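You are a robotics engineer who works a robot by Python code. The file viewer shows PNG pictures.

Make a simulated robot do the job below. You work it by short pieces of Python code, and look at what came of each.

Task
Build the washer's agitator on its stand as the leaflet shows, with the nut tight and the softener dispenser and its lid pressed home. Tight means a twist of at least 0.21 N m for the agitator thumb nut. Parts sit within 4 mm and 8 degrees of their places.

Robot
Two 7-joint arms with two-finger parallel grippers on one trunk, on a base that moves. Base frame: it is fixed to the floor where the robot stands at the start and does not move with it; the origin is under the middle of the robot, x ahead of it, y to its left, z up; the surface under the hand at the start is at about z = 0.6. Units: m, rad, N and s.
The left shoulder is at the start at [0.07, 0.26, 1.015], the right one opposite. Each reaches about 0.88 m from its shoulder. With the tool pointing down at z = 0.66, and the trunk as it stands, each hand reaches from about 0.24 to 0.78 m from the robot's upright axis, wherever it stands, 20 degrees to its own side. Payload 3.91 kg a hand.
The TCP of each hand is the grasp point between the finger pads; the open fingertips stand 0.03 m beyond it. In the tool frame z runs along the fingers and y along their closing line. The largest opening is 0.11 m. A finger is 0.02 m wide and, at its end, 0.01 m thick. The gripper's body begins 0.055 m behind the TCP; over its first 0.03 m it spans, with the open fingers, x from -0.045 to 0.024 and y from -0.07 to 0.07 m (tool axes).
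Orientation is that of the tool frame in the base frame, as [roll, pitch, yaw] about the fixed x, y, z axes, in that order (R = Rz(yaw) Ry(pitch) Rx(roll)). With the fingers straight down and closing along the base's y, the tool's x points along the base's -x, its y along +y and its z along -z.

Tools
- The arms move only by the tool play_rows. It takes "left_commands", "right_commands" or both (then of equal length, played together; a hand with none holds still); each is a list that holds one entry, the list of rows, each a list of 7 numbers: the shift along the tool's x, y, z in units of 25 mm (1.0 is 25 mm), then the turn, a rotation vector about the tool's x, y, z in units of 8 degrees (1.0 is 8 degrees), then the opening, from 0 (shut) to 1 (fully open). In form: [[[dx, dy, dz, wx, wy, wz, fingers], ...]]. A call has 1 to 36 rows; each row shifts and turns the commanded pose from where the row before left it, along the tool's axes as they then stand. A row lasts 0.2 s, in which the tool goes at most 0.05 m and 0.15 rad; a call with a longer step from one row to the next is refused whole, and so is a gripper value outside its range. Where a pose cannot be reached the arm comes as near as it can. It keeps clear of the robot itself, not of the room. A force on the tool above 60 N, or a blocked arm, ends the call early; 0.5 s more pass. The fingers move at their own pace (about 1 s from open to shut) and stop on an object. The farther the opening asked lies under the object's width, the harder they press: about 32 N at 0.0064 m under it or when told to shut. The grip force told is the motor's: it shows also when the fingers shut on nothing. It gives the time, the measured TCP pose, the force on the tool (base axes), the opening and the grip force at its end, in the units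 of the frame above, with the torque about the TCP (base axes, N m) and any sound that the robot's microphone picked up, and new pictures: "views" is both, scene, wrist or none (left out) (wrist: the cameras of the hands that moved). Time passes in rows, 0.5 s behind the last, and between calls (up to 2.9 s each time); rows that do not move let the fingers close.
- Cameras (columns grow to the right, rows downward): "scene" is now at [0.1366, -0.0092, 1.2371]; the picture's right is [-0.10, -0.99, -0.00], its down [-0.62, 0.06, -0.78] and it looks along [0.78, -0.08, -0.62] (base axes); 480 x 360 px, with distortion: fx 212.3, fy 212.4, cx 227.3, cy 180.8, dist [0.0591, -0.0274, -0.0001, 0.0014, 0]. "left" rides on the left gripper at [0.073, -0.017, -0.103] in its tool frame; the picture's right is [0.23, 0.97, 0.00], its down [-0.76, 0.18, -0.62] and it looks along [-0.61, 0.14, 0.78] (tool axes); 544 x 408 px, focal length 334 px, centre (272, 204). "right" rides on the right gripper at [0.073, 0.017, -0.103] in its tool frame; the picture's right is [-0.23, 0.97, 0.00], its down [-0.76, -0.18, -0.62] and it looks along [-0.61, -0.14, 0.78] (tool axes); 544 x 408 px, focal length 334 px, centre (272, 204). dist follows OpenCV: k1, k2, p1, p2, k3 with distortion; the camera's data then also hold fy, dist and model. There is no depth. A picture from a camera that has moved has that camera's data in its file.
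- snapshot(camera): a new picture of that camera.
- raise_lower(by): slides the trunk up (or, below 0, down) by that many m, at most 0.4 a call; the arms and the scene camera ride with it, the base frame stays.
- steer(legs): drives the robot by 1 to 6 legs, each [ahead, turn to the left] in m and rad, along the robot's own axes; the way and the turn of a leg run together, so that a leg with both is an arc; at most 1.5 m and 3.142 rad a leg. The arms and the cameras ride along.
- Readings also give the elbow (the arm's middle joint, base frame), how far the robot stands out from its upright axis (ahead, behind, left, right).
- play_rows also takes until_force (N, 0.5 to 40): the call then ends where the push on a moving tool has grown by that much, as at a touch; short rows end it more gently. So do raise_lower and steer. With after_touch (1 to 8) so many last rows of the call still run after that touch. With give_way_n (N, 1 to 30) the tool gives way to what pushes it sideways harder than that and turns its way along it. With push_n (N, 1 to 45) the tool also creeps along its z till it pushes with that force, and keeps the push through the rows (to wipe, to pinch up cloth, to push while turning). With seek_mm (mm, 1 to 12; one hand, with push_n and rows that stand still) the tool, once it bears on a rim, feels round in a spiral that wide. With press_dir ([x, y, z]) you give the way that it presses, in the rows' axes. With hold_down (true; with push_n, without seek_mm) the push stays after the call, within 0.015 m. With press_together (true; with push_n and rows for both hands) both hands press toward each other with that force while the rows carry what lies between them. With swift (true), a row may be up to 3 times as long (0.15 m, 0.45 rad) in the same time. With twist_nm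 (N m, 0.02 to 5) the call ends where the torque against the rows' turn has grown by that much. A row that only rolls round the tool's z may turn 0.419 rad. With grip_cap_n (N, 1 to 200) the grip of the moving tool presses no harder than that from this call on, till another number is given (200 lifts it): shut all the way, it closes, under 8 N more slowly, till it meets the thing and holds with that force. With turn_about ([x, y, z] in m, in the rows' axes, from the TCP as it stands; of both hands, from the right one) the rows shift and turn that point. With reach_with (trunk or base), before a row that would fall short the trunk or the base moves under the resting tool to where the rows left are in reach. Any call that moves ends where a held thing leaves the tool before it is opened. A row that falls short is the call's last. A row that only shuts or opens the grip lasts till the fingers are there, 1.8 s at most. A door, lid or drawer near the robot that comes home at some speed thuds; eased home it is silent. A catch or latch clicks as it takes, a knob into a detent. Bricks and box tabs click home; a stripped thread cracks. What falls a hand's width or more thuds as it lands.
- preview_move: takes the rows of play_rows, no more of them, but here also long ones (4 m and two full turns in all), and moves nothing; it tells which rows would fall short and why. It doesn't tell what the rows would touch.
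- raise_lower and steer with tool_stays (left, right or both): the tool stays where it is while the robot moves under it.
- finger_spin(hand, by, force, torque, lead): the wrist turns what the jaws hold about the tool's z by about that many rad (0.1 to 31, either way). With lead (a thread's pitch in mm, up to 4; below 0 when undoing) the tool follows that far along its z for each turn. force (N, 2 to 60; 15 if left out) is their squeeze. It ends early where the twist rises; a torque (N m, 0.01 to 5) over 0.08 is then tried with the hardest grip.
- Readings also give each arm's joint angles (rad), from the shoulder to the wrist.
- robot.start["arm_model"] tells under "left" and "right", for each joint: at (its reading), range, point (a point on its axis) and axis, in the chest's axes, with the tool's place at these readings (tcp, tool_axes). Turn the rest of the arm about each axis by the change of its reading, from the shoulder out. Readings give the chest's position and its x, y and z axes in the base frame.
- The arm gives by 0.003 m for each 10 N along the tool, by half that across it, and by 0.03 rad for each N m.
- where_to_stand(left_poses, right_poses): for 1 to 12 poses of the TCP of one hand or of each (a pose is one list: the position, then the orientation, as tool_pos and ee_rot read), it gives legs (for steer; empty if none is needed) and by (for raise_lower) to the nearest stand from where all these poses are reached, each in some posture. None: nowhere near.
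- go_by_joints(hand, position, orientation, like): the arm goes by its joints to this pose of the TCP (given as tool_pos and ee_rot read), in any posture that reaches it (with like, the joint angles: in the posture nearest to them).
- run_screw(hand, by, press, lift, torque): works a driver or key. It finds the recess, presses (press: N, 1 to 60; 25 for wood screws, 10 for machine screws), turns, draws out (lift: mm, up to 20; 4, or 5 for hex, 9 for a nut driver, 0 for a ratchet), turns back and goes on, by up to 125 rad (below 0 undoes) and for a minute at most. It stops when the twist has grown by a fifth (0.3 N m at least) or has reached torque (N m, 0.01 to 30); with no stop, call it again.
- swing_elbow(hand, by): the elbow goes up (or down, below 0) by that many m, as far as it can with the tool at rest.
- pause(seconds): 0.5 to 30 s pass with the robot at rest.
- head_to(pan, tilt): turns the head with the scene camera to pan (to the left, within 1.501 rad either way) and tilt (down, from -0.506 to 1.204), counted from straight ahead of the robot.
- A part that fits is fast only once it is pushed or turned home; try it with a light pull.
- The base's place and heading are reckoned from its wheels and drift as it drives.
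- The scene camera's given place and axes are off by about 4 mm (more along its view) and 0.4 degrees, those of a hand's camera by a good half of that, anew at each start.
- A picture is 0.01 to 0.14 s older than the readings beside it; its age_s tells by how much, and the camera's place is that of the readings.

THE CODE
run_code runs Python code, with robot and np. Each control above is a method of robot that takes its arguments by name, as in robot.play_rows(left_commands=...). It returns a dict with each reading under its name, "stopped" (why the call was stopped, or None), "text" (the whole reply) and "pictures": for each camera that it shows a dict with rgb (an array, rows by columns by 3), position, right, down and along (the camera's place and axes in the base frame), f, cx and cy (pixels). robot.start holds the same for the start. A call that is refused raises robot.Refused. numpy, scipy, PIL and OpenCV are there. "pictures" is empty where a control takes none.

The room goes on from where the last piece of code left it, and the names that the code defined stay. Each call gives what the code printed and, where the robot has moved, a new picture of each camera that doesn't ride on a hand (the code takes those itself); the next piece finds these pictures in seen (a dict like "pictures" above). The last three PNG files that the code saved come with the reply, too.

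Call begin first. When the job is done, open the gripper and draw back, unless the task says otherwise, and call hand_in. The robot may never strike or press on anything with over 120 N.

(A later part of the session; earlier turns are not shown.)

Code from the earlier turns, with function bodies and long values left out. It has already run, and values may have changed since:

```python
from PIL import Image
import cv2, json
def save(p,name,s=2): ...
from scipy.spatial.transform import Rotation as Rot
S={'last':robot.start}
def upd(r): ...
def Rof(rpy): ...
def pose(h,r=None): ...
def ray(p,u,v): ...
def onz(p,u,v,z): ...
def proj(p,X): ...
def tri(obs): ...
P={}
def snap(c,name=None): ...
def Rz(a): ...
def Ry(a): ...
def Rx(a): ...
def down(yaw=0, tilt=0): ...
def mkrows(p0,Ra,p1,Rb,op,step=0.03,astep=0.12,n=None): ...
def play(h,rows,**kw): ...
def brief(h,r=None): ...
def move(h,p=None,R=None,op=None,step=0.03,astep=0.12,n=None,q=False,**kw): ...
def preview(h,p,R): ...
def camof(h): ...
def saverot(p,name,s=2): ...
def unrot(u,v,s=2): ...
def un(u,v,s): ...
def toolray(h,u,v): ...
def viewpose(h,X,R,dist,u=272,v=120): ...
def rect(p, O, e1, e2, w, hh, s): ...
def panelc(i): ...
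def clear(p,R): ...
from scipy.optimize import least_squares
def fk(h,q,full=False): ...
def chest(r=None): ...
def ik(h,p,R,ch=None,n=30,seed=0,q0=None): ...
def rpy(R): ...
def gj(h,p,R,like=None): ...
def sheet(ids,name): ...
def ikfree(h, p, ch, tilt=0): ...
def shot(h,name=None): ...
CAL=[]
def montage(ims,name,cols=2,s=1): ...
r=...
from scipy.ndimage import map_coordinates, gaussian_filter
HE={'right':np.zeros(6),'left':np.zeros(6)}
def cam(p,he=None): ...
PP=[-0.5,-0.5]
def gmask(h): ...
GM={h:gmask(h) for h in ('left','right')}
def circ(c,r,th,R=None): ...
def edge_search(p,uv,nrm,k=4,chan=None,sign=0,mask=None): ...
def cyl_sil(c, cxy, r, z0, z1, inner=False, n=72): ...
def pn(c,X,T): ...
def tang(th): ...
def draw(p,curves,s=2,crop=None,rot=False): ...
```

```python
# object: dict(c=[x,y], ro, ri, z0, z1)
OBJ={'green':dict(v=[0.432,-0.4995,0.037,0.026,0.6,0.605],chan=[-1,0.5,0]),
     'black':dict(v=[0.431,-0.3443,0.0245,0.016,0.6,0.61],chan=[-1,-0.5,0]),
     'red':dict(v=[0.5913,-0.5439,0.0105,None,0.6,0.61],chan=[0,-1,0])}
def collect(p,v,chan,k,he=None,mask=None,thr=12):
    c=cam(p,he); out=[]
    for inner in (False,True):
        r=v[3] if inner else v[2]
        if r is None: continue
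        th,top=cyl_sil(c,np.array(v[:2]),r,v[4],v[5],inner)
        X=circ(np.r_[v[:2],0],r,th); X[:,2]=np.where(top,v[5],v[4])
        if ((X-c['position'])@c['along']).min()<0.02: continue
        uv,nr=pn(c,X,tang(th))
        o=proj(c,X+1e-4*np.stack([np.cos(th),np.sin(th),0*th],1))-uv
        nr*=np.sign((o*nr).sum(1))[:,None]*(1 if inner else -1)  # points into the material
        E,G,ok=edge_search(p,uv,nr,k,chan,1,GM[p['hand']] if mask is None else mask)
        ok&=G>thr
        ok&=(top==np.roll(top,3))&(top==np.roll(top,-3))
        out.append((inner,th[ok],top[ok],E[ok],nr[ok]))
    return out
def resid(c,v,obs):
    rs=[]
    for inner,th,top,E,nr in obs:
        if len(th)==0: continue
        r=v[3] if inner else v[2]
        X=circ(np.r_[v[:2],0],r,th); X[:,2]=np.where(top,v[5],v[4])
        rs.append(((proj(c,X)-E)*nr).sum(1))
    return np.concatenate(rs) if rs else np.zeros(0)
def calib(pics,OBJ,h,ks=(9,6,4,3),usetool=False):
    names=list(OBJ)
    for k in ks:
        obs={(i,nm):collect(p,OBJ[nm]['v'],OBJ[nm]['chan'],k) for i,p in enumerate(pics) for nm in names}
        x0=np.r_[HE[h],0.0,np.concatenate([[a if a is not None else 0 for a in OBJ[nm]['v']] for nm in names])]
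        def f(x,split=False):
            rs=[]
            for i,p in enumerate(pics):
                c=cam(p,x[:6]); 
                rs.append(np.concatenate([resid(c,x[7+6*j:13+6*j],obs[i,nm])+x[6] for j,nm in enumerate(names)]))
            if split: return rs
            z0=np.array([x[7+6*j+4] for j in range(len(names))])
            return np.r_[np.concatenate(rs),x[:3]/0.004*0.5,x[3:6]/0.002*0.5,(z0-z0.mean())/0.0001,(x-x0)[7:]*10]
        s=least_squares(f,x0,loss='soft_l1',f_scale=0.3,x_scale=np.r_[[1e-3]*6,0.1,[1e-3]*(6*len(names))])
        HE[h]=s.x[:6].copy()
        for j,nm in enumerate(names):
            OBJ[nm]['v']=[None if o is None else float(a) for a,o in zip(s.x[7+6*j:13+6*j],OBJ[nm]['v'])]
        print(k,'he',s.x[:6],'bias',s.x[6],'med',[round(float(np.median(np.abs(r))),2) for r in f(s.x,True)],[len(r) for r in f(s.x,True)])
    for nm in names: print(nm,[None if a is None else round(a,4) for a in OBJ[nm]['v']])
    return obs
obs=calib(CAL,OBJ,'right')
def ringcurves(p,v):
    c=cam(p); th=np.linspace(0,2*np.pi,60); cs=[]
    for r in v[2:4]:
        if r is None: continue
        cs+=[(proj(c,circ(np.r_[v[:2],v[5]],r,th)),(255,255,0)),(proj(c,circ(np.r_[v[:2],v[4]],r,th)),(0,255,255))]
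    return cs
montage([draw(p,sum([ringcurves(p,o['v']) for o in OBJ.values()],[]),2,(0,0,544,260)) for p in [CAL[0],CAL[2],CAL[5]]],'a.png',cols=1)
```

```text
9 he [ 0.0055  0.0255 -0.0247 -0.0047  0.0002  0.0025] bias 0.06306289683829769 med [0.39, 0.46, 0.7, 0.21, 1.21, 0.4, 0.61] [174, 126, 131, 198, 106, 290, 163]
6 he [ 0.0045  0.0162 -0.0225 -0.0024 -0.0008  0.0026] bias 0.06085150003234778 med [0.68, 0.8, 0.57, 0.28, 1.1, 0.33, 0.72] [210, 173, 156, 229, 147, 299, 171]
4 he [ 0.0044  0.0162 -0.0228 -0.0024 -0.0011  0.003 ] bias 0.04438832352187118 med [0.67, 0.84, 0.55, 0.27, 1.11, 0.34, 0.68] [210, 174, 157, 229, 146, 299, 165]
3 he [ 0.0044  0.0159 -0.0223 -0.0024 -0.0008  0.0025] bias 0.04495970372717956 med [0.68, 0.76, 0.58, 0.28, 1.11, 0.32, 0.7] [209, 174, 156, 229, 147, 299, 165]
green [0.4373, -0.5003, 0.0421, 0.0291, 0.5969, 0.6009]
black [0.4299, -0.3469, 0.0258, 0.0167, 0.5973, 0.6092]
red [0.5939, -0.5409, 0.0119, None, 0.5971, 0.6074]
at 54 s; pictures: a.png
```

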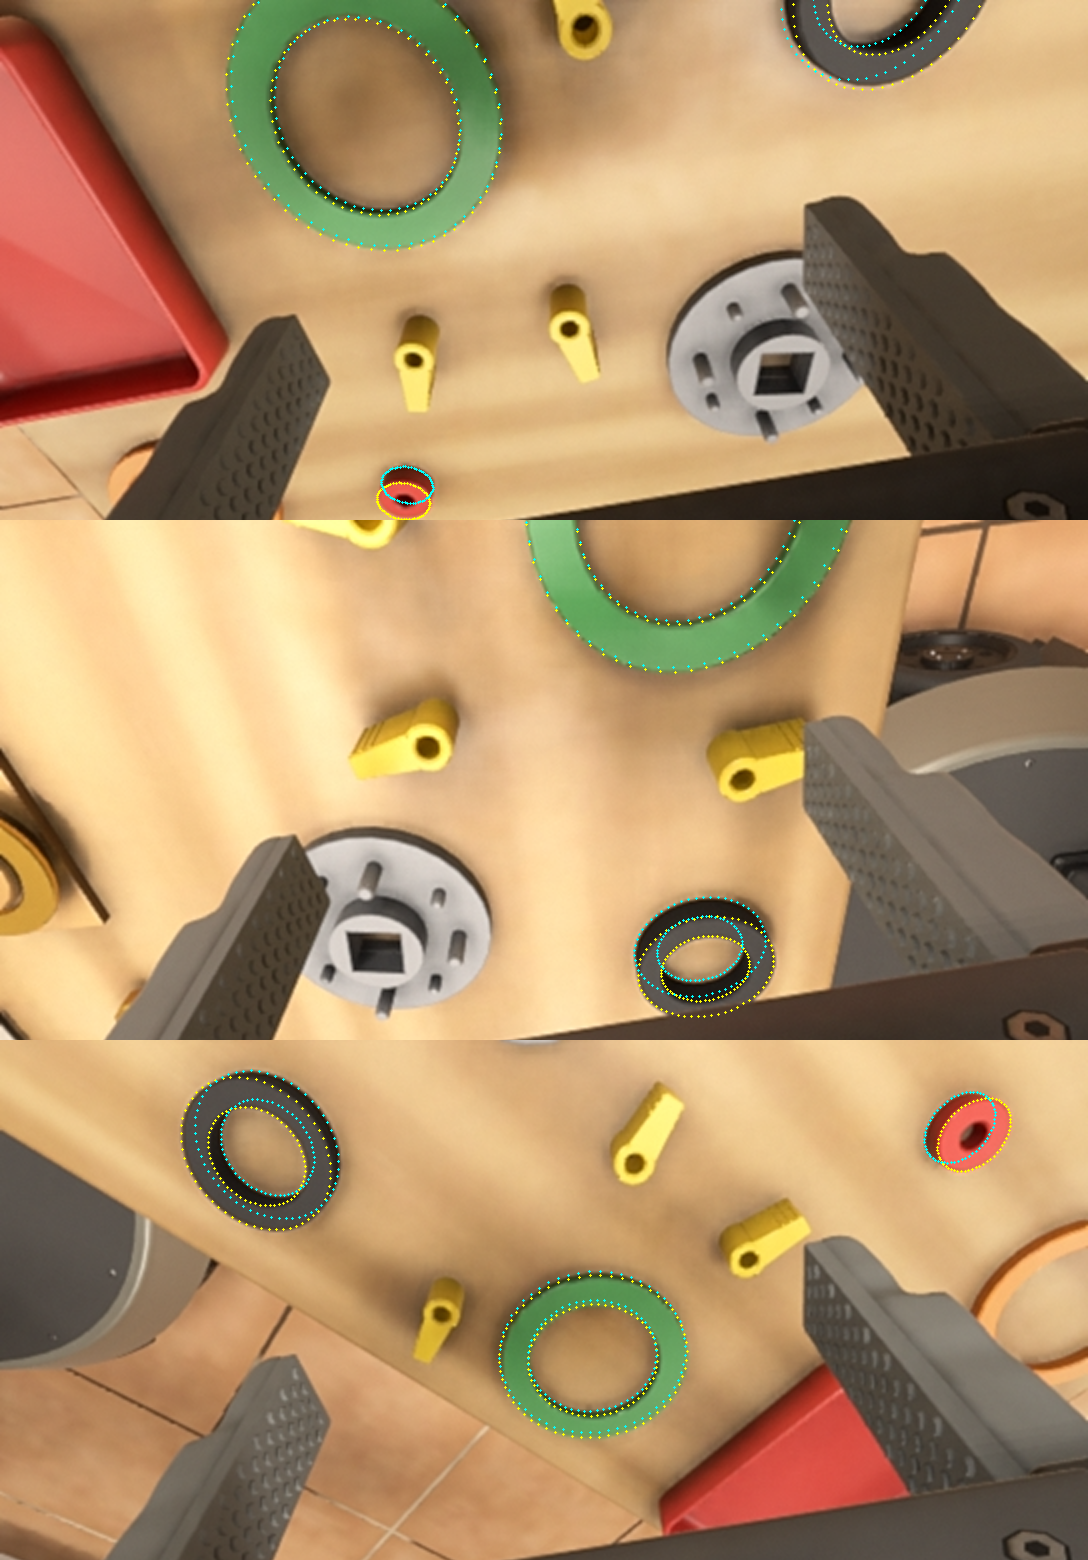

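```python
for yaw,tilt,pos in [(200,0,[0.52,-0.38,0.76]),(180,0,[0.50,-0.52,0.76]),(150,-15,[0.47,-0.44,0.72]),(90,0,[0.44,-0.54,0.76]),(90,0,[0.54,-0.54,0.78]),(90,-15,[0.47,-0.44,0.72]),(90,0,[0.47,-0.47,0.72]),(90,0,[0.475,-0.47,0.72]),(90,0,[0.475,-0.465,0.72]),(90,0,[0.475,-0.465,0.71]),(45,-15,[0.47,-0.44,0.74]),(10,-15,[0.47,-0.42,0.76])]:
    r=move('right',pos,down(yaw,tilt),astep=0.14,q=True)
    if r['stopped']: break
    upd(robot.pause(seconds=0.5))
    p=shot('right'); CAL.append(p)
HE['right'][:]=0
obs=calib(CAL,OBJ,'right',ks=(10,7,4,3))
```

```text
10 he [ 0.0011  0.0003 -0.0026  0.0002 -0.0006  0.0025] bias -0.02039876598581709 med [1.17, 0.36, 0.66, 0.2, 1.63, 0.63, 0.63, 1.12, 0.33, 0.24, 0.2, 0.41, 0.82, 0.3, 1.82, 0.33, 0.43, 0.93, 0.6] [206, 174, 159, 230, 149, 300, 172, 216, 158, 189, 234, 242, 187, 216, 220, 211, 194, 153, 289]
7 he [ 0.0018  0.0005 -0.0032  0.0003 -0.0004  0.0027] bias -0.03231741838424561 med [1.3, 0.42, 0.68, 0.2, 1.61, 0.52, 0.7, 1.08, 0.29, 0.2, 0.2, 0.49, 0.84, 0.23, 1.91, 0.29, 0.48, 0.95, 0.62] [211, 175, 158, 230, 143, 300, 165, 217, 165, 186, 226, 248, 175, 214, 213, 210, 186, 171, 288]
4 he [ 0.002   0.0008 -0.0032  0.0002 -0.0004  0.0028] bias -0.04632140332881318 med [1.29, 0.41, 0.66, 0.19, 1.6, 0.52, 0.69, 1.05, 0.27, 0.19, 0.2, 0.5, 0.88, 0.24, 1.84, 0.3, 0.49, 1.02, 0.61] [212, 173, 157, 230, 142, 300, 166, 218, 165, 184, 228, 247, 173, 213, 201, 209, 186, 172, 288]
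3 he [ 0.0019  0.0009 -0.0032  0.0001 -0.0004  0.0027] bias -0.040280805634595435 med [1.23, 0.42, 0.62, 0.18, 1.64, 0.48, 0.75, 1.04, 0.3, 0.19, 0.2, 0.48, 0.87, 0.25, 1.35, 0.31, 0.5, 0.98, 0.59] [197, 174, 156, 230, 142, 300, 165, 218, 165, 185, 228, 245, 165, 213, 141, 208, 186, 172, 288]
green [0.4367, -0.4987, 0.0414, 0.0287, 0.6007, 0.6048]
black [0.4328, -0.3467, 0.0256, 0.0166, 0.6007, 0.6123]
red [0.5903, -0.5426, 0.0117, None, 0.6007, 0.6111]
at 76 s; pictures: scene
```

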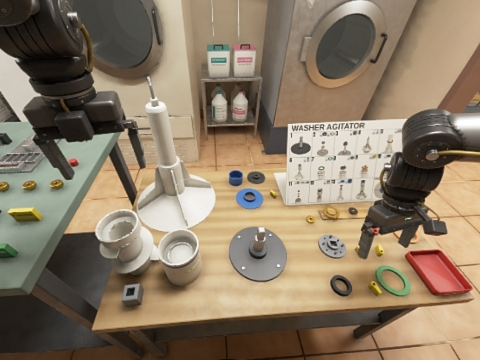

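```python
move('right',[0.46,-0.47,0.73],down(140),q=True)
def pnp(p,names,k=(8,4,3),rot=True):
    he=HE[p['hand']].copy()
    for kk in k:
        obs={nm:collect(p,OBJ[nm]['v'],OBJ[nm]['chan'],kk,he) for nm in names}
        def f(x):
            c=cam(p,x); return np.r_[np.concatenate([resid(c,OBJ[nm]['v'],obs[nm]) for nm in names]),(x-HE[p['hand']])[:3]/0.002*1.5,(x-HE[p['hand']])[3:]/0.0006*1.5]
        s=least_squares(f,he,loss='soft_l1',f_scale=0.3,x_scale=1e-3); he=s.x
    return he,np.median(np.abs(s.fun))
T=[]
cum=np.zeros(3)
for d in [(0,0,0),(1,0,0),(1,0,0),(0,1,0),(-1,0,0),(0,-1,0),(-1,0,0),(0,0,5),(0,0,-5),(10,0,0),(-10,0,0),(0,10,0),(0,-10,0)]:
    d=np.array(d)*1e-3; cum+=d
    play('right',[list(d/0.025)+[0,0,0,1.0],[0,0,0,0,0,0,1.0]])
    p=shot('right'); he,m=pnp(p,['green','black']); c=cam(p,he)
    tipimg=c['position']+np.array([c['right'],c['down'],c['along']]).T@np.array([0,-0.04,0.2])
    c0=cam(p); tiprep=c0['position']+np.array([c0['right'],c0['down'],c0['along']]).T@np.array([0,-0.04,0.2])
    T.append((cum.copy(),tipimg,tiprep,p['tp'],fk('right',S['last']['right_joint angles'])[0],m,np.array(S['last']['chest position'])))
Rt=down(140)
for t in T: print(t[0]*1e3,'img',np.round(Rt.T@(t[1]-T[0][1])*1e3,2),'cam',np.round(Rt.T@(t[2]-T[0][1])*1e3,2),'tool',np.round(Rt.T@(t[3]-T[0][3])*1e3,2),'fk',np.round(Rt.T@(t[4]-T[0][4])*1e3,2),'%.2f'%t[5],t[6])
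```

```text
[0. 0. 0.] img [0. 0. 0.] cam [ 0.53  0.75 -1.24] tool [0. 0. 0.] fk [0. 0. 0.] 0.12 [ 0.0833 -0.0001  1.012 ]
[1. 0. 0.] img [ 0.91 -0.94 -0.94] cam [ 1.2  -2.   -1.12] tool [ 2.12 -0.74 -0.8 ] fk [ 1.07 -0.86 -0.71] 0.09 [ 0.0833 -0.0001  1.0121]
[2. 0. 0.] img [ 1.91 -1.63 -0.85] cam [ 1.51 -2.51 -0.62] tool [ 2.35 -2.49 -1.1 ] fk [ 1.34 -1.03 -0.45] 0.09 [0.0834 0.     1.0121]
[2. 1. 0.] img [ 1.91 -0.24 -0.37] cam [ 2.42 -1.12 -0.02] tool [ 2.97 -1.44 -0.1 ] fk [ 1.83  0.25 -0.54] 0.10 [ 0.0833 -0.0001  1.0121]
[1. 1. 0.] img [ 0.62 -0.34 -0.37] cam [ 0.2   0.53 -0.95] tool [ 1.78 -0.84 -0.5 ] fk [ 0.78 -0.7  -0.34] 0.10 [0.0833 0.     1.0121]
[1. 0. 0.] img [ 0.05 -0.9  -0.15] cam [ 0.2  -1.1  -1.12] tool [ 0.28 -1.54  0.8 ] fk [ 0.58 -1.2  -0.14] 0.10 [0.0833 0.     1.0121]
[0. 0. 0.] img [-0.56 -0.46  0.38] cam [-1.15 -0.37  1.13] tool [ 0.43 -0.88  0.6 ] fk [-0.45 -0.9   0.09] 0.13 [ 0.0833 -0.0001  1.0121]
[0. 0. 5.] img [-0.43 -0.4   4.77] cam [-0.09  0.05  4.05] tool [ 0.2  -1.47  3.7 ] fk [-0.44 -0.12  4.8 ] 0.12 [ 0.0835 -0.0002  1.012 ]
[0. 0. 0.] img [-0.17 -0.72 -0.52] cam [-0.12  0.72 -0.73] tool [ 0.22 -1.75 -0.2 ] fk [-0.59  0.1   0.2 ] 0.12 [0.0832 0.     1.012 ]
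[10.  0.  0.] img [ 9.19 -0.5  -0.12] cam [ 9.63 -0.96 -0.58] tool [10.38 -1.01  0.3 ] fk [ 9.11 -0.56 -0.13] 0.11 [ 0.0835 -0.0001  1.012 ]
[0. 0. 0.] img [-0.58  0.39  0.24] cam [-0.86 -0.03  0.67] tool [0.28 0.81 0.3 ] fk [-0.19  0.94  0.61] 0.11 [0.0831 0.0001 1.012 ]
[ 0. 10.  0.] img [-0.2   8.78 -0.96] cam [-0.07  8.69 -1.91] tool [ 0.01  7.95 -0.4 ] fk [-0.12  8.98 -0.89] 0.12 [0.0835 0.0001 1.012 ]
[0. 0. 0.] img [-0.58 -0.2  -0.97] cam [-1.23  0.31 -1.85] tool [ 0.7  -0.72 -1.4 ] fk [-0.25 -0.11 -0.63] 0.10 [ 0.0831 -0.0003  1.0121]
at 88 s; pictures: scene
```

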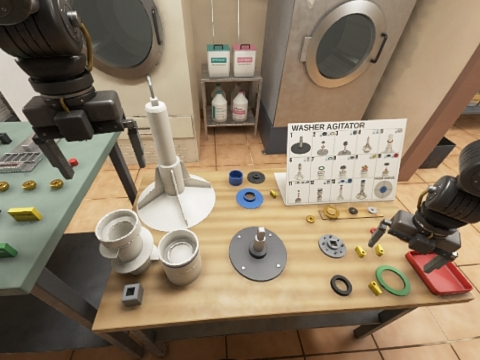

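```python
def look(h,pos,R,name=None,**kw):
    r=move(h,pos,R,q=True,astep=0.14,**kw)
    assert not r['stopped'],r['stopped']
    upd(robot.pause(seconds=0.5))
    return shot(h,name)
RAIL=[look('right',[0.62,-0.45,0.70],down(30)),look('right',[0.62,-0.42,0.68],down(0)),look('right',[0.64,-0.44,0.665],down(0)),look('right',[0.62,-0.53,0.665],down(0,15)),look('right',[0.63,-0.54,0.68],down(-25))]
montage([p['rgb'][:300][::-1,::-1] for p in RAIL],'a.png',s=1.3)
```

```text
at 98 s; pictures: scene, a.png
```

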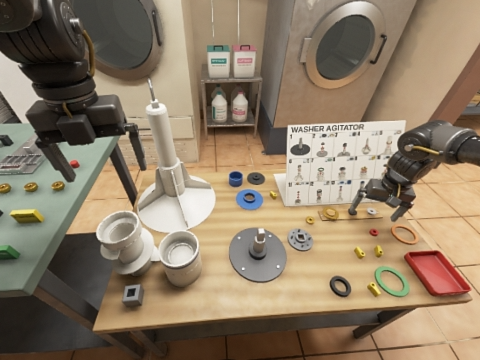

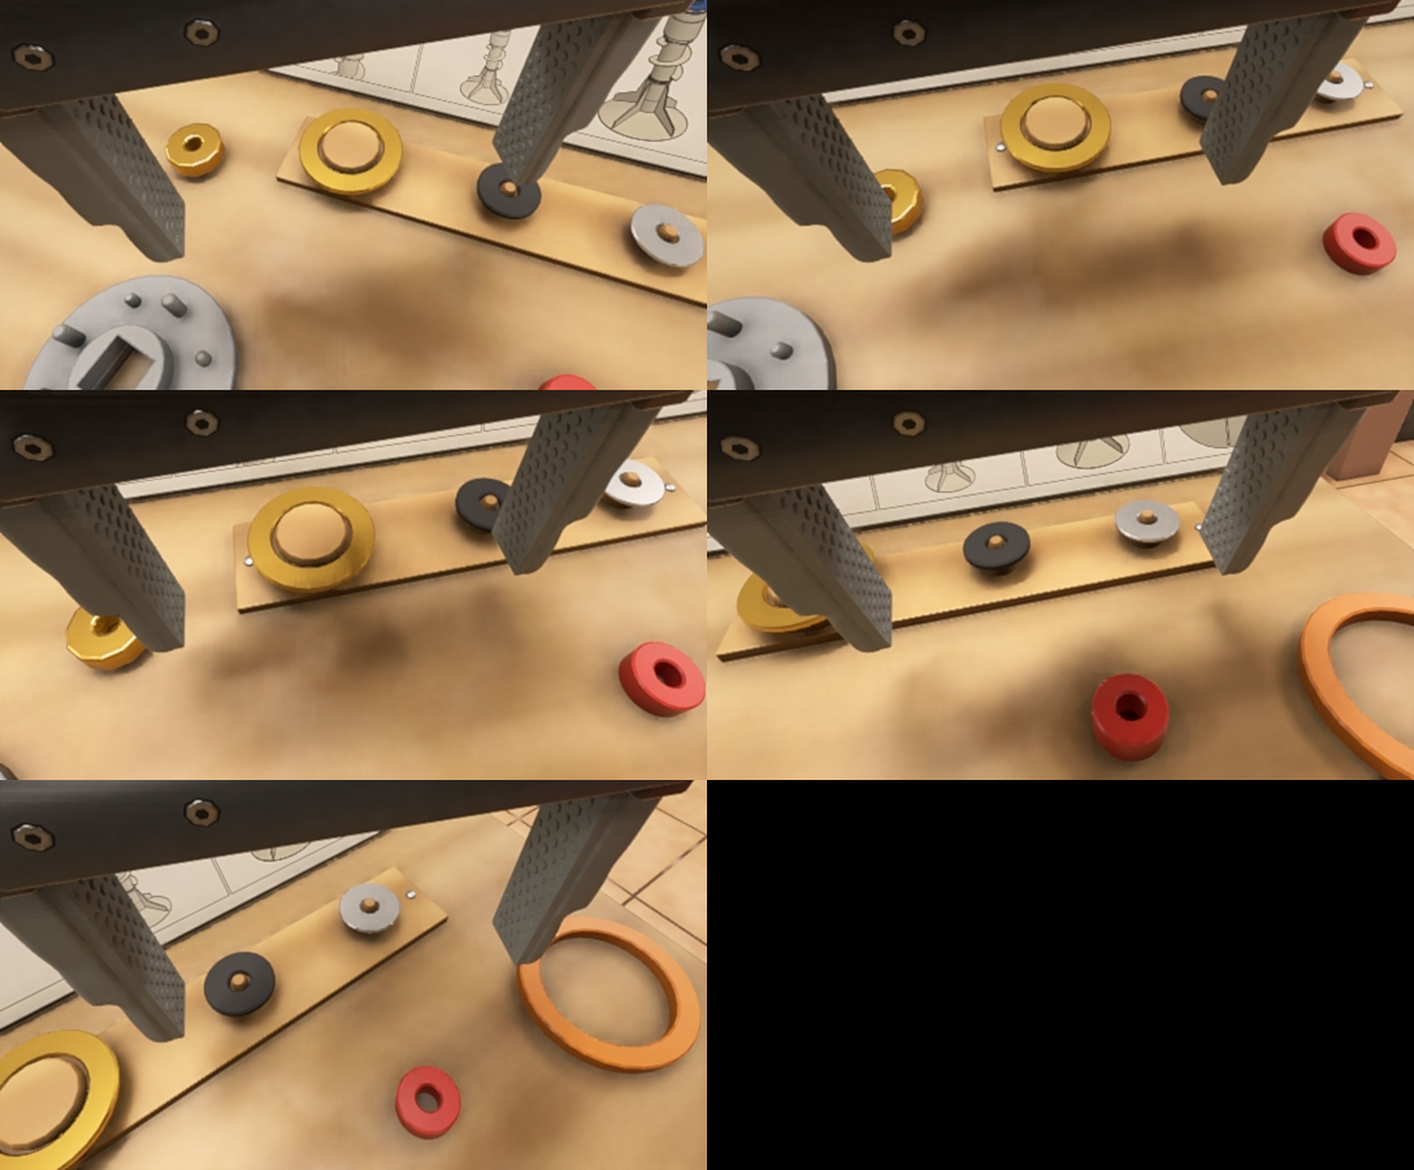

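```python
s1=snap('scene','s1')
im=Image.fromarray(s1['rgb'][160:320,200:480]).resize((1120,640),Image.LANCZOS); im.save('a.png')
print(onz(s1,300,238,0.605),onz(s1,331,246,0.605))
print(S['last']['text'])
```

```text
[ 0.5843 -0.2895  0.605 ] [ 0.5472 -0.3775  0.605 ]
time_s: 98.3
left_tool_pos: [0.5444, 0.1805, 0.9991]
left_ee_rot: [-3.138, 0.002, 0.177]
left_ft_force: [0.3, -0.4, -0.4]
left_mean force: [0.25, 0.57, 0.32]
left_torque: [-0.02, 0.0, 0.0]
left_grip_width: 0.1098
left_finger_force: 0.0
left_joint angles: [2.47, 0.393, -2.061, 1.92, -1.194, 0.735, 0.066]
left_elbow: [0.3893, 0.3796, 1.2891]
right_tool_pos: [0.6326, -0.5391, 0.6826]
right_ee_rot: [3.136, 0.005, 2.711]
right_ft_force: [-0.1, 0.1, 0.3]
right_mean force: [-0.27, 0.01, 0.17]
right_torque: [-0.01, 0.0, 0.0]
right_grip_width: 0.1099
right_finger_force: 0.1
right_joint angles: [1.651, 0.922, -2.046, 1.194, -1.196, 0.194, 2.299]
right_elbow: [0.4052, -0.5452, 1.0249]
trunk travel left (down, up): [-0.525, 0.415]
robot x, y, heading: [0.0863, 0.0023, -0.001]
stands out: [0.595, 0.284, 0.452, 0.621]
chest position: [0.083, 0.0003, 1.0188]
chest axes: [[1.0, 0.0002, -0.0001], [-0.0002, 1.0, 0.0002], [0.0001, -0.0002, 1.0]]
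head pan, tilt: [-0.101, 0.75]
at 98 s; pictures: a.png
```

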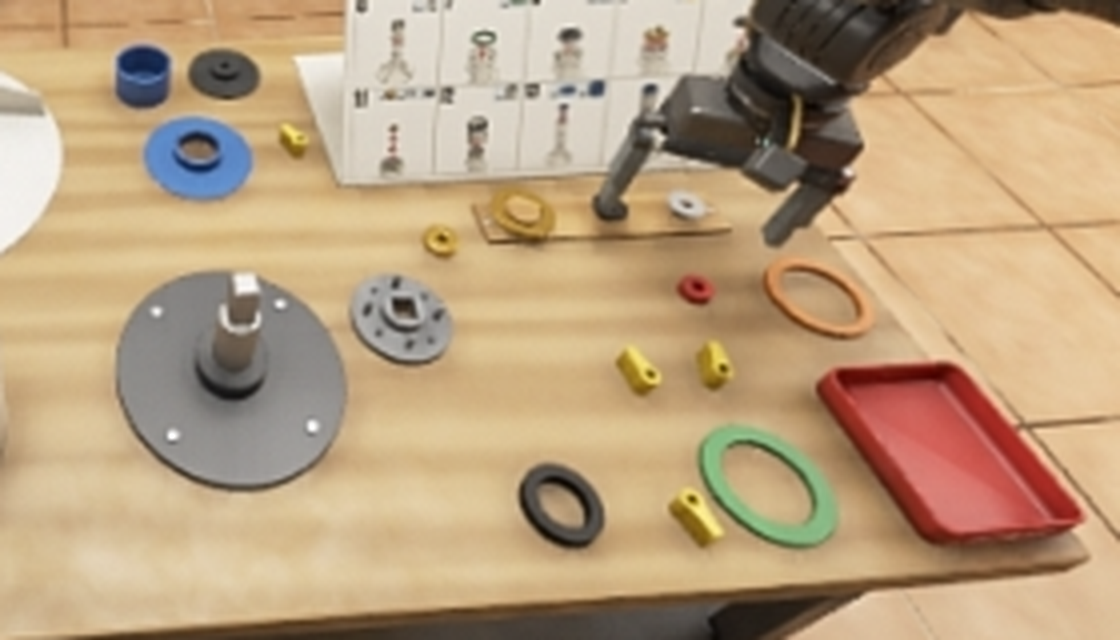

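```python
th=np.linspace(0,2*np.pi,80)
ims=[]
for p in RAIL[:4]:
    c=cam(p)
    ims.append(draw(p,[(proj(c,circ(np.array([0.549,-0.377,0.606]),0.037,th)),(255,0,0)),(proj(c,circ(np.array([0.5843,-0.2895,0.606]),0.037,th)),(0,0,255))],1)[:300])
    print(p['tp'],'camera z',p['position'][2])
montage(ims,'a.png')
```

```text
[ 0.6213 -0.4493  0.6986] camera z 0.8013
[ 0.6196 -0.4191  0.6797] camera z 0.7835
[ 0.6391 -0.4395  0.6652] camera z 0.7679
[ 0.6194 -0.5308  0.6635] camera z 0.7445
at 98 s; pictures: a.png
```

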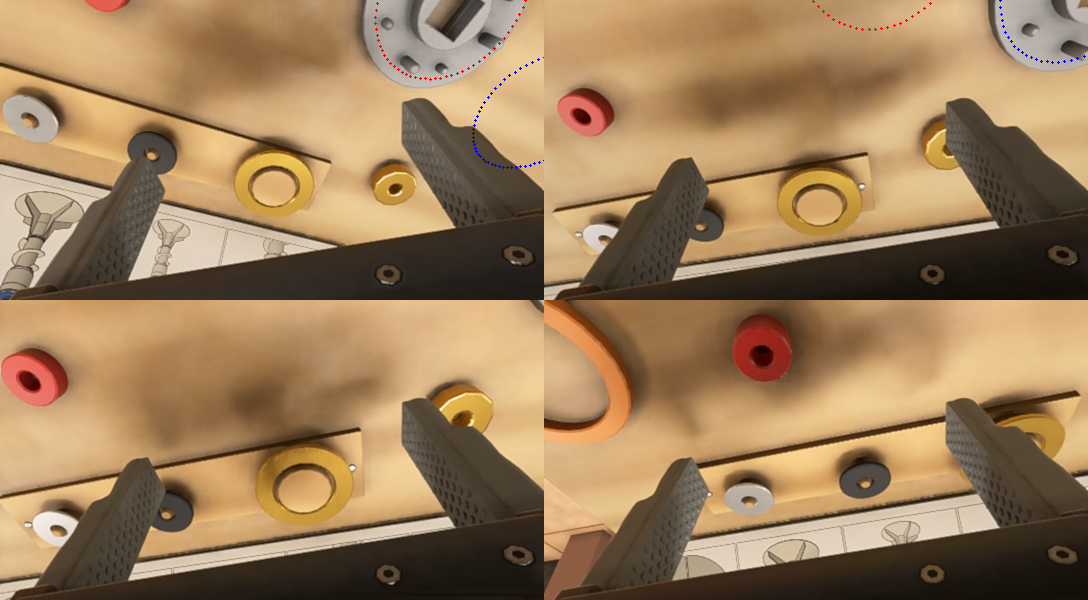

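```python
move('right',[0.58,-0.45,0.80],down(10),q=True)
ST=[look('right',[0.54,-0.15,0.80],down(15)),look('right',[0.548,-0.17,0.78],down(60)),look('right',[0.548,-0.16,0.77],down(100)),look('right',[0.56,-0.14,0.78],down(150)),look('right',[0.56,-0.14,0.77],down(195)),look('right',[0.548,-0.20,0.76],down(90,15))]
montage([p['rgb'][:300] for p in ST],'a.png',s=1.3)
```

```text
at 116 s; pictures: scene, a.png
```

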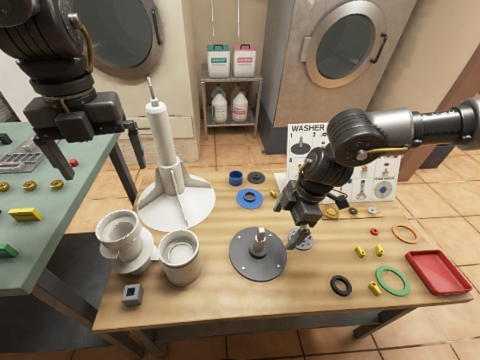

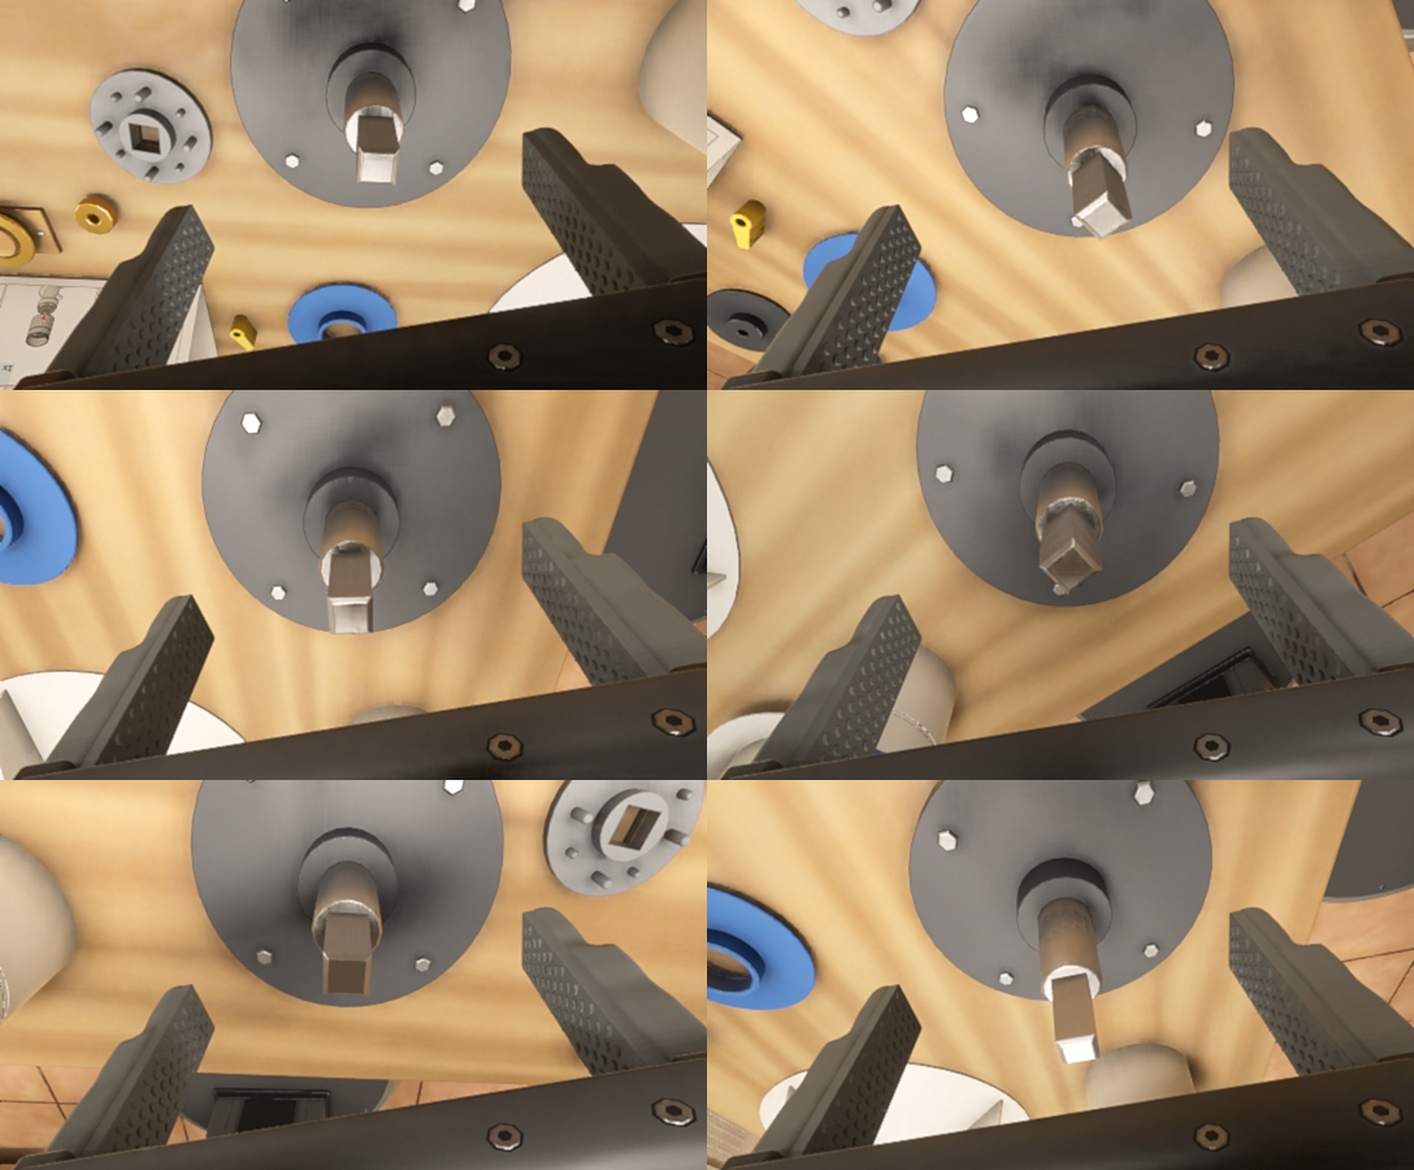

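```python
def Cmat(p):
    C=np.array([p['right'],p['down'],p['along']]).T; U,_,Vt=np.linalg.svd(C); return U@Vt
allp=CAL+RAIL+ST
MT={'right':(np.mean([p['tR'].T@(p['position']-p['tp']) for p in allp],0),Rot.from_matrix([p['tR'].T@Cmat(p) for p in allp]).mean().as_matrix())}
MT['left']=(MT['right'][0]*[1,-1,1],np.diag([1,-1,1])@MT['right'][1]@np.diag([-1,1,1]))
print(MT)
def fuse(p):
    if 'fused' in p: return p
    t,M=MT[p['hand']]; R1=Cmat(p)@M.T; p1=p['position']-R1@t
    R=Rot.from_matrix([R1,p['tR']]).mean().as_matrix(); pp=(p1+p['tp'])/2
    p['raw']=(p1,R1,p['tp'],p['tR'])
    p['tp'],p['tR']=pp,R; C=R@M
    p['position']=pp+R@t; p['right'],p['down'],p['along']=C.T; p['fused']=1
    return p
for p in allp: fuse(p)
print(np.std([p['raw'][0]-p['raw'][2] for p in allp],0),np.std([Rot.from_matrix(p['raw'][1]@p['raw'][3].T).as_rotvec() for p in allp],0))
_shot=shot
def shot(h,name=None):
    p=fuse(_shot(h,name)); p['q']=S['last'][h+'_joint angles']; p['chest']=chest(); return p
obs=calib(CAL,OBJ,'right',ks=(6,4,3))
def cam(p,he=None):
    if 'hand' not in p: return p
    he=HE[p['hand']] if he is None else he
    C=Cmat(p); pos=p['position']
    if 'adj' in p:
        a=p['adj']; Ra=Rot.from_rotvec(a[:3]).as_matrix(); C=Ra@C; pos=p['tp']+Ra@(pos-p['tp'])+a[3:]
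    C2=C@Rot.from_rotvec(he[:3]).as_matrix()
    return {'position':pos+C@he[3:6],'right':C2[:,0],'down':C2[:,1],'along':C2[:,2],'f':p['f'],'cx':p['cx']+PP[0],'cy':p['cy']+PP[1],'rgb':p['rgb']}
def fitcyl(pics,v,chan,ks=(8,5,3),fix=(),adj=True,thr=12,mask=None,pr=True):
    v=list(v); free=[i for i in range(6) if v[i] is not None and i not in fix]
    for k in ks:
        obs=[collect(p,v,chan,k,thr=thr,mask=mask) for p in pics]
        x0=np.r_[[v[i] for i in free],np.concatenate([p.get('adj',np.zeros(6)) for p in pics]) if adj else []]
        def f(x):
            w=list(v)
            for j,i in enumerate(free): w[i]=x[j]
            rs=[]
            for n,p in enumerate(pics):
                if adj:
                    a=x[len(free)+6*n:len(free)+6*n+6]; p['adj']=a; rs.append(np.r_[a[:3]/0.0015,a[3:]/0.0004]*0.3)
                rs.append(resid(cam(p),w,obs[n]))
            return np.r_[np.concatenate(rs),(x-x0)[:len(free)]*20]
        s=least_squares(f,x0,loss='soft_l1',f_scale=0.5,x_scale=1e-3); f(s.x)
        for j,i in enumerate(free): v[i]=float(s.x[j])
    if pr: print([None if a is None else round(a,4) for a in v],'med %.2f'%np.median(np.abs(s.fun)),[sum(len(o[1]) for o in ob) for ob in obs])
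    return v
vs=fitcyl(ST,[0.549,-0.139,0.09,None,0.6007,0.608],[-1,-0.3,0.5],ks=(14,8,4,3),fix=(4,))
print([p['adj'] for p in ST])
```

```text
{'right': (array([ 0.073 ,  0.0169, -0.1025]), array([[-0.227 , -0.7618, -0.6068],
       [ 0.9739, -0.1778, -0.1411],
       [-0.0004, -0.623 ,  0.7822]])), 'left': (array([ 0.073 , -0.0169, -0.1025]), array([[ 0.227 , -0.7618, -0.6068],
       [ 0.9739,  0.1778,  0.1411],
       [ 0.0004, -0.623 ,  0.7822]]))}
[0.0008 0.0007 0.0008] [0.0011 0.0013 0.0016]
6 he [ 0.0022 -0.0004  0.002  -0.     -0.0001  0.0024] bias -0.033477871513308416 med [0.78, 0.15, 0.57, 0.17, 0.49, 0.34, 0.2, 0.88, 0.21, 0.26, 0.53, 0.24, 0.38, 0.11, 1.28, 0.38, 0.16, 0.63, 0.45] [209, 176, 158, 230, 143, 300, 165, 216, 166, 185, 227, 248, 174, 214, 213, 208, 186, 172, 287]
4 he [ 0.0021 -0.0004  0.002  -0.0001 -0.0001  0.0024] bias -0.05879108409538208 med [0.73, 0.15, 0.56, 0.17, 0.49, 0.34, 0.21, 0.88, 0.21, 0.24, 0.52, 0.25, 0.38, 0.1, 1.29, 0.38, 0.16, 0.62, 0.44] [208, 175, 158, 230, 144, 300, 166, 215, 165, 185, 227, 248, 174, 216, 213, 208, 186, 172, 287]
3 he [ 0.002  -0.0003  0.002  -0.0001 -0.0001  0.0024] bias -0.05834139482555811 med [0.71, 0.15, 0.56, 0.16, 0.49, 0.34, 0.22, 0.9, 0.21, 0.25, 0.52, 0.25, 0.38, 0.1, 1.28, 0.39, 0.16, 0.62, 0.44] [208, 177, 158, 230, 144, 300, 166, 215, 165, 184, 227, 248, 174, 216, 210, 208, 185, 172, 287]
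green [0.4366, -0.4984, 0.0413, 0.0286, 0.6011, 0.6052]
black [0.4335, -0.3464, 0.0257, 0.0166, 0.6011, 0.6125]
red [0.5902, -0.5432, 0.0119, None, 0.6011, 0.6106]
[0.5519, -0.1377, 0.0891, None, 0.6007, 0.6112] med 0.09 [49, 49, 53, 48, 49, 40]
[array([ 0.    , -0.0006, -0.    ,  0.0001,  0.    ,  0.0002]), array([ 0.0005, -0.0007, -0.0001,  0.0002,  0.0003, -0.0001]), array([-0.0005,  0.0008,  0.0001, -0.0003, -0.    ,  0.0001]), array([-0.0014,  0.0004,  0.    , -0.0001, -0.0004, -0.    ]), array([ 0.0003,  0.0002, -0.    , -0.0001,  0.0002,  0.0003]), array([-0.0012,  0.0004, -0.0001,  0.0001, -0.0001, -0.0005])]
at 116 s; pictures: none, as the robot has not moved
```

```python
AX=np.array([0.5519,-0.1377])
def C3(xy,r,z,n=60): return circ(np.r_[xy,z],r,np.arange(n)*2*np.pi/n)
def SQ(xy,a,z,ang,n=10):
    c=np.array([[1,1],[-1,1],[-1,-1],[1,-1],[1,1]])*a/2
    pts=np.concatenate([np.linspace(c[i],c[i+1],n,endpoint=False) for i in range(4)])
    pts=pts@Rz(ang)[:2,:2].T+xy
    return np.c_[pts,np.full(len(pts),z)]
COL=[(255,0,0),(0,200,255),(255,0,255),(0,255,0),(255,255,0),(0,0,255),(255,128,0)]
def zoom(p,X,half,curves=(),size=480,grid=False):
    c=cam(p); u0,v0=proj(c,X)[0]; hp=half*c['f']/((np.array(X)-c['position'])@c['along']); s=size/(2*hp)
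    M=np.array([[s,0,size/2-s*u0],[0,s,size/2-s*v0]])
    im=cv2.warpAffine(p['rgb'],M,(size,size),flags=cv2.INTER_CUBIC).copy()
    for i,cv in enumerate(curves):
        for u,v in proj(c,cv):
            if abs(u)<2000 and abs(v)<2000: cv2.circle(im,(int(round((s*(u-u0)+size/2)*16)),int(round((s*(v-v0)+size/2)*16))),20,COL[i%7],-1,cv2.LINE_AA,4)
    p['zm']=(u0,v0,s,size)
    return im
def zp(p,u,v):
    u0,v0,s,size=p['zm']; return cam(p),u0+(u%size-size/2)/s,v0+(v%size-size/2)/s
montage([zoom(p,np.r_[AX,0.675],0.045,[C3(AX,0.026,0.63),C3(AX,0.015,0.68),SQ(AX,0.018,0.716,-2)]) for p in ST],'a.png',cols=3)
```

```text
at 116 s; pictures: a.png
```

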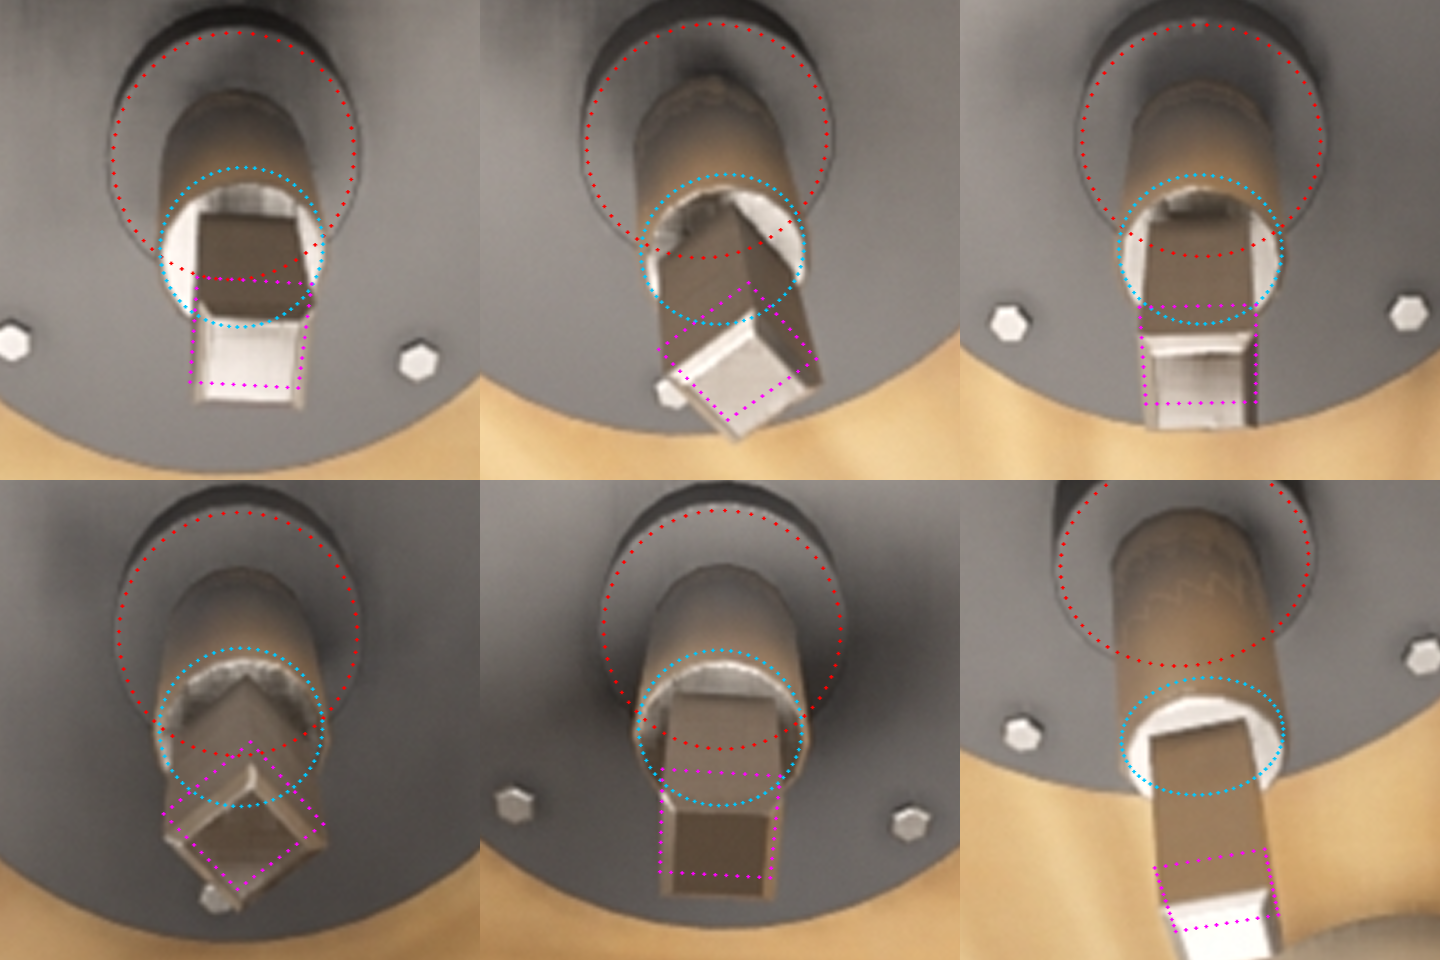

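```python
montage([zoom(p,np.r_[AX,0.68],0.045,[C3(AX,0.027,0.628),C3(AX,0.015,0.685),SQ(AX,0.0175,0.721,-2),SQ(AX,0.0135,0.724,-2)]) for p in ST],'a.png',cols=3)
X,e=tri([(cam(RAIL[0]),274,186),(cam(RAIL[1]),819-544,204),(cam(RAIL[2]),304,489-300)]);print(X,e)
vb=fitcyl(RAIL[:3],[X[0],X[1],0.026,None,X[2]-0.005,X[2]-0.003],[0,0,-1],ks=(6,4,3),thr=6)
X,e=tri([(cam(RAIL[3]),865-544,477-300),(cam(RAIL[4]),543-240/1.3,299-(981-780)/1.3),(cam(RAIL[0]),152,154)]);print(X,e)
vk=fitcyl([RAIL[i] for i in (0,1,2,3,4)],[X[0],X[1],0.013,None,X[2]-0.006,X[2]-0.003],[-1,-0.5,0],ks=(6,4,3))
X,e=tri([(cam(RAIL[3]),749-544,501-300),(cam(RAIL[4]),543-370/1.3,299-(904-780)/1.3),(cam(RAIL[0]),30,121)]);print(X,e)
vw=fitcyl([RAIL[i] for i in (0,3,4)],[X[0],X[1],0.013,None,X[2]-0.005,X[2]-0.003],[-0.5,0,1],ks=(6,4,3))
montage([zoom(p,np.r_[vb[:2],vb[5]],0.04,[C3(vb[:2],vb[2],vb[5]),C3(vb[:2],vb[2],vb[4]),C3(vb[:2],0.016,vb[5])]) for p in RAIL[:3]],'b.png',cols=3)
```

```text
[ 0.6762 -0.4305  0.616 ] [0.0004466772792752358, 0.0003587038299741845, 0.0008028455441720074]
[0.6776, -0.4308, 0.0278, None, 0.6056, 0.6135] med 0.16 [51, 54, 46]
[ 0.6764 -0.5108  0.6139] [0.0014691102712131182, 0.0009780238631162256, 0.0010876131607114568]
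[0.6748, -0.5104, 0.0148, None, 0.6142, 0.6171] med 0.09 [38, 16, 32, 55, 60]
[ 0.674  -0.5816  0.6151] [7.809117841502708e-05, 0.0005124319630611444, 0.0004465498664239285]
[0.6713, -0.5799, 0.0145, None, 0.6168, 0.6181] med 0.14 [55, 60, 60]
at 116 s; pictures: a.png, b.png
```

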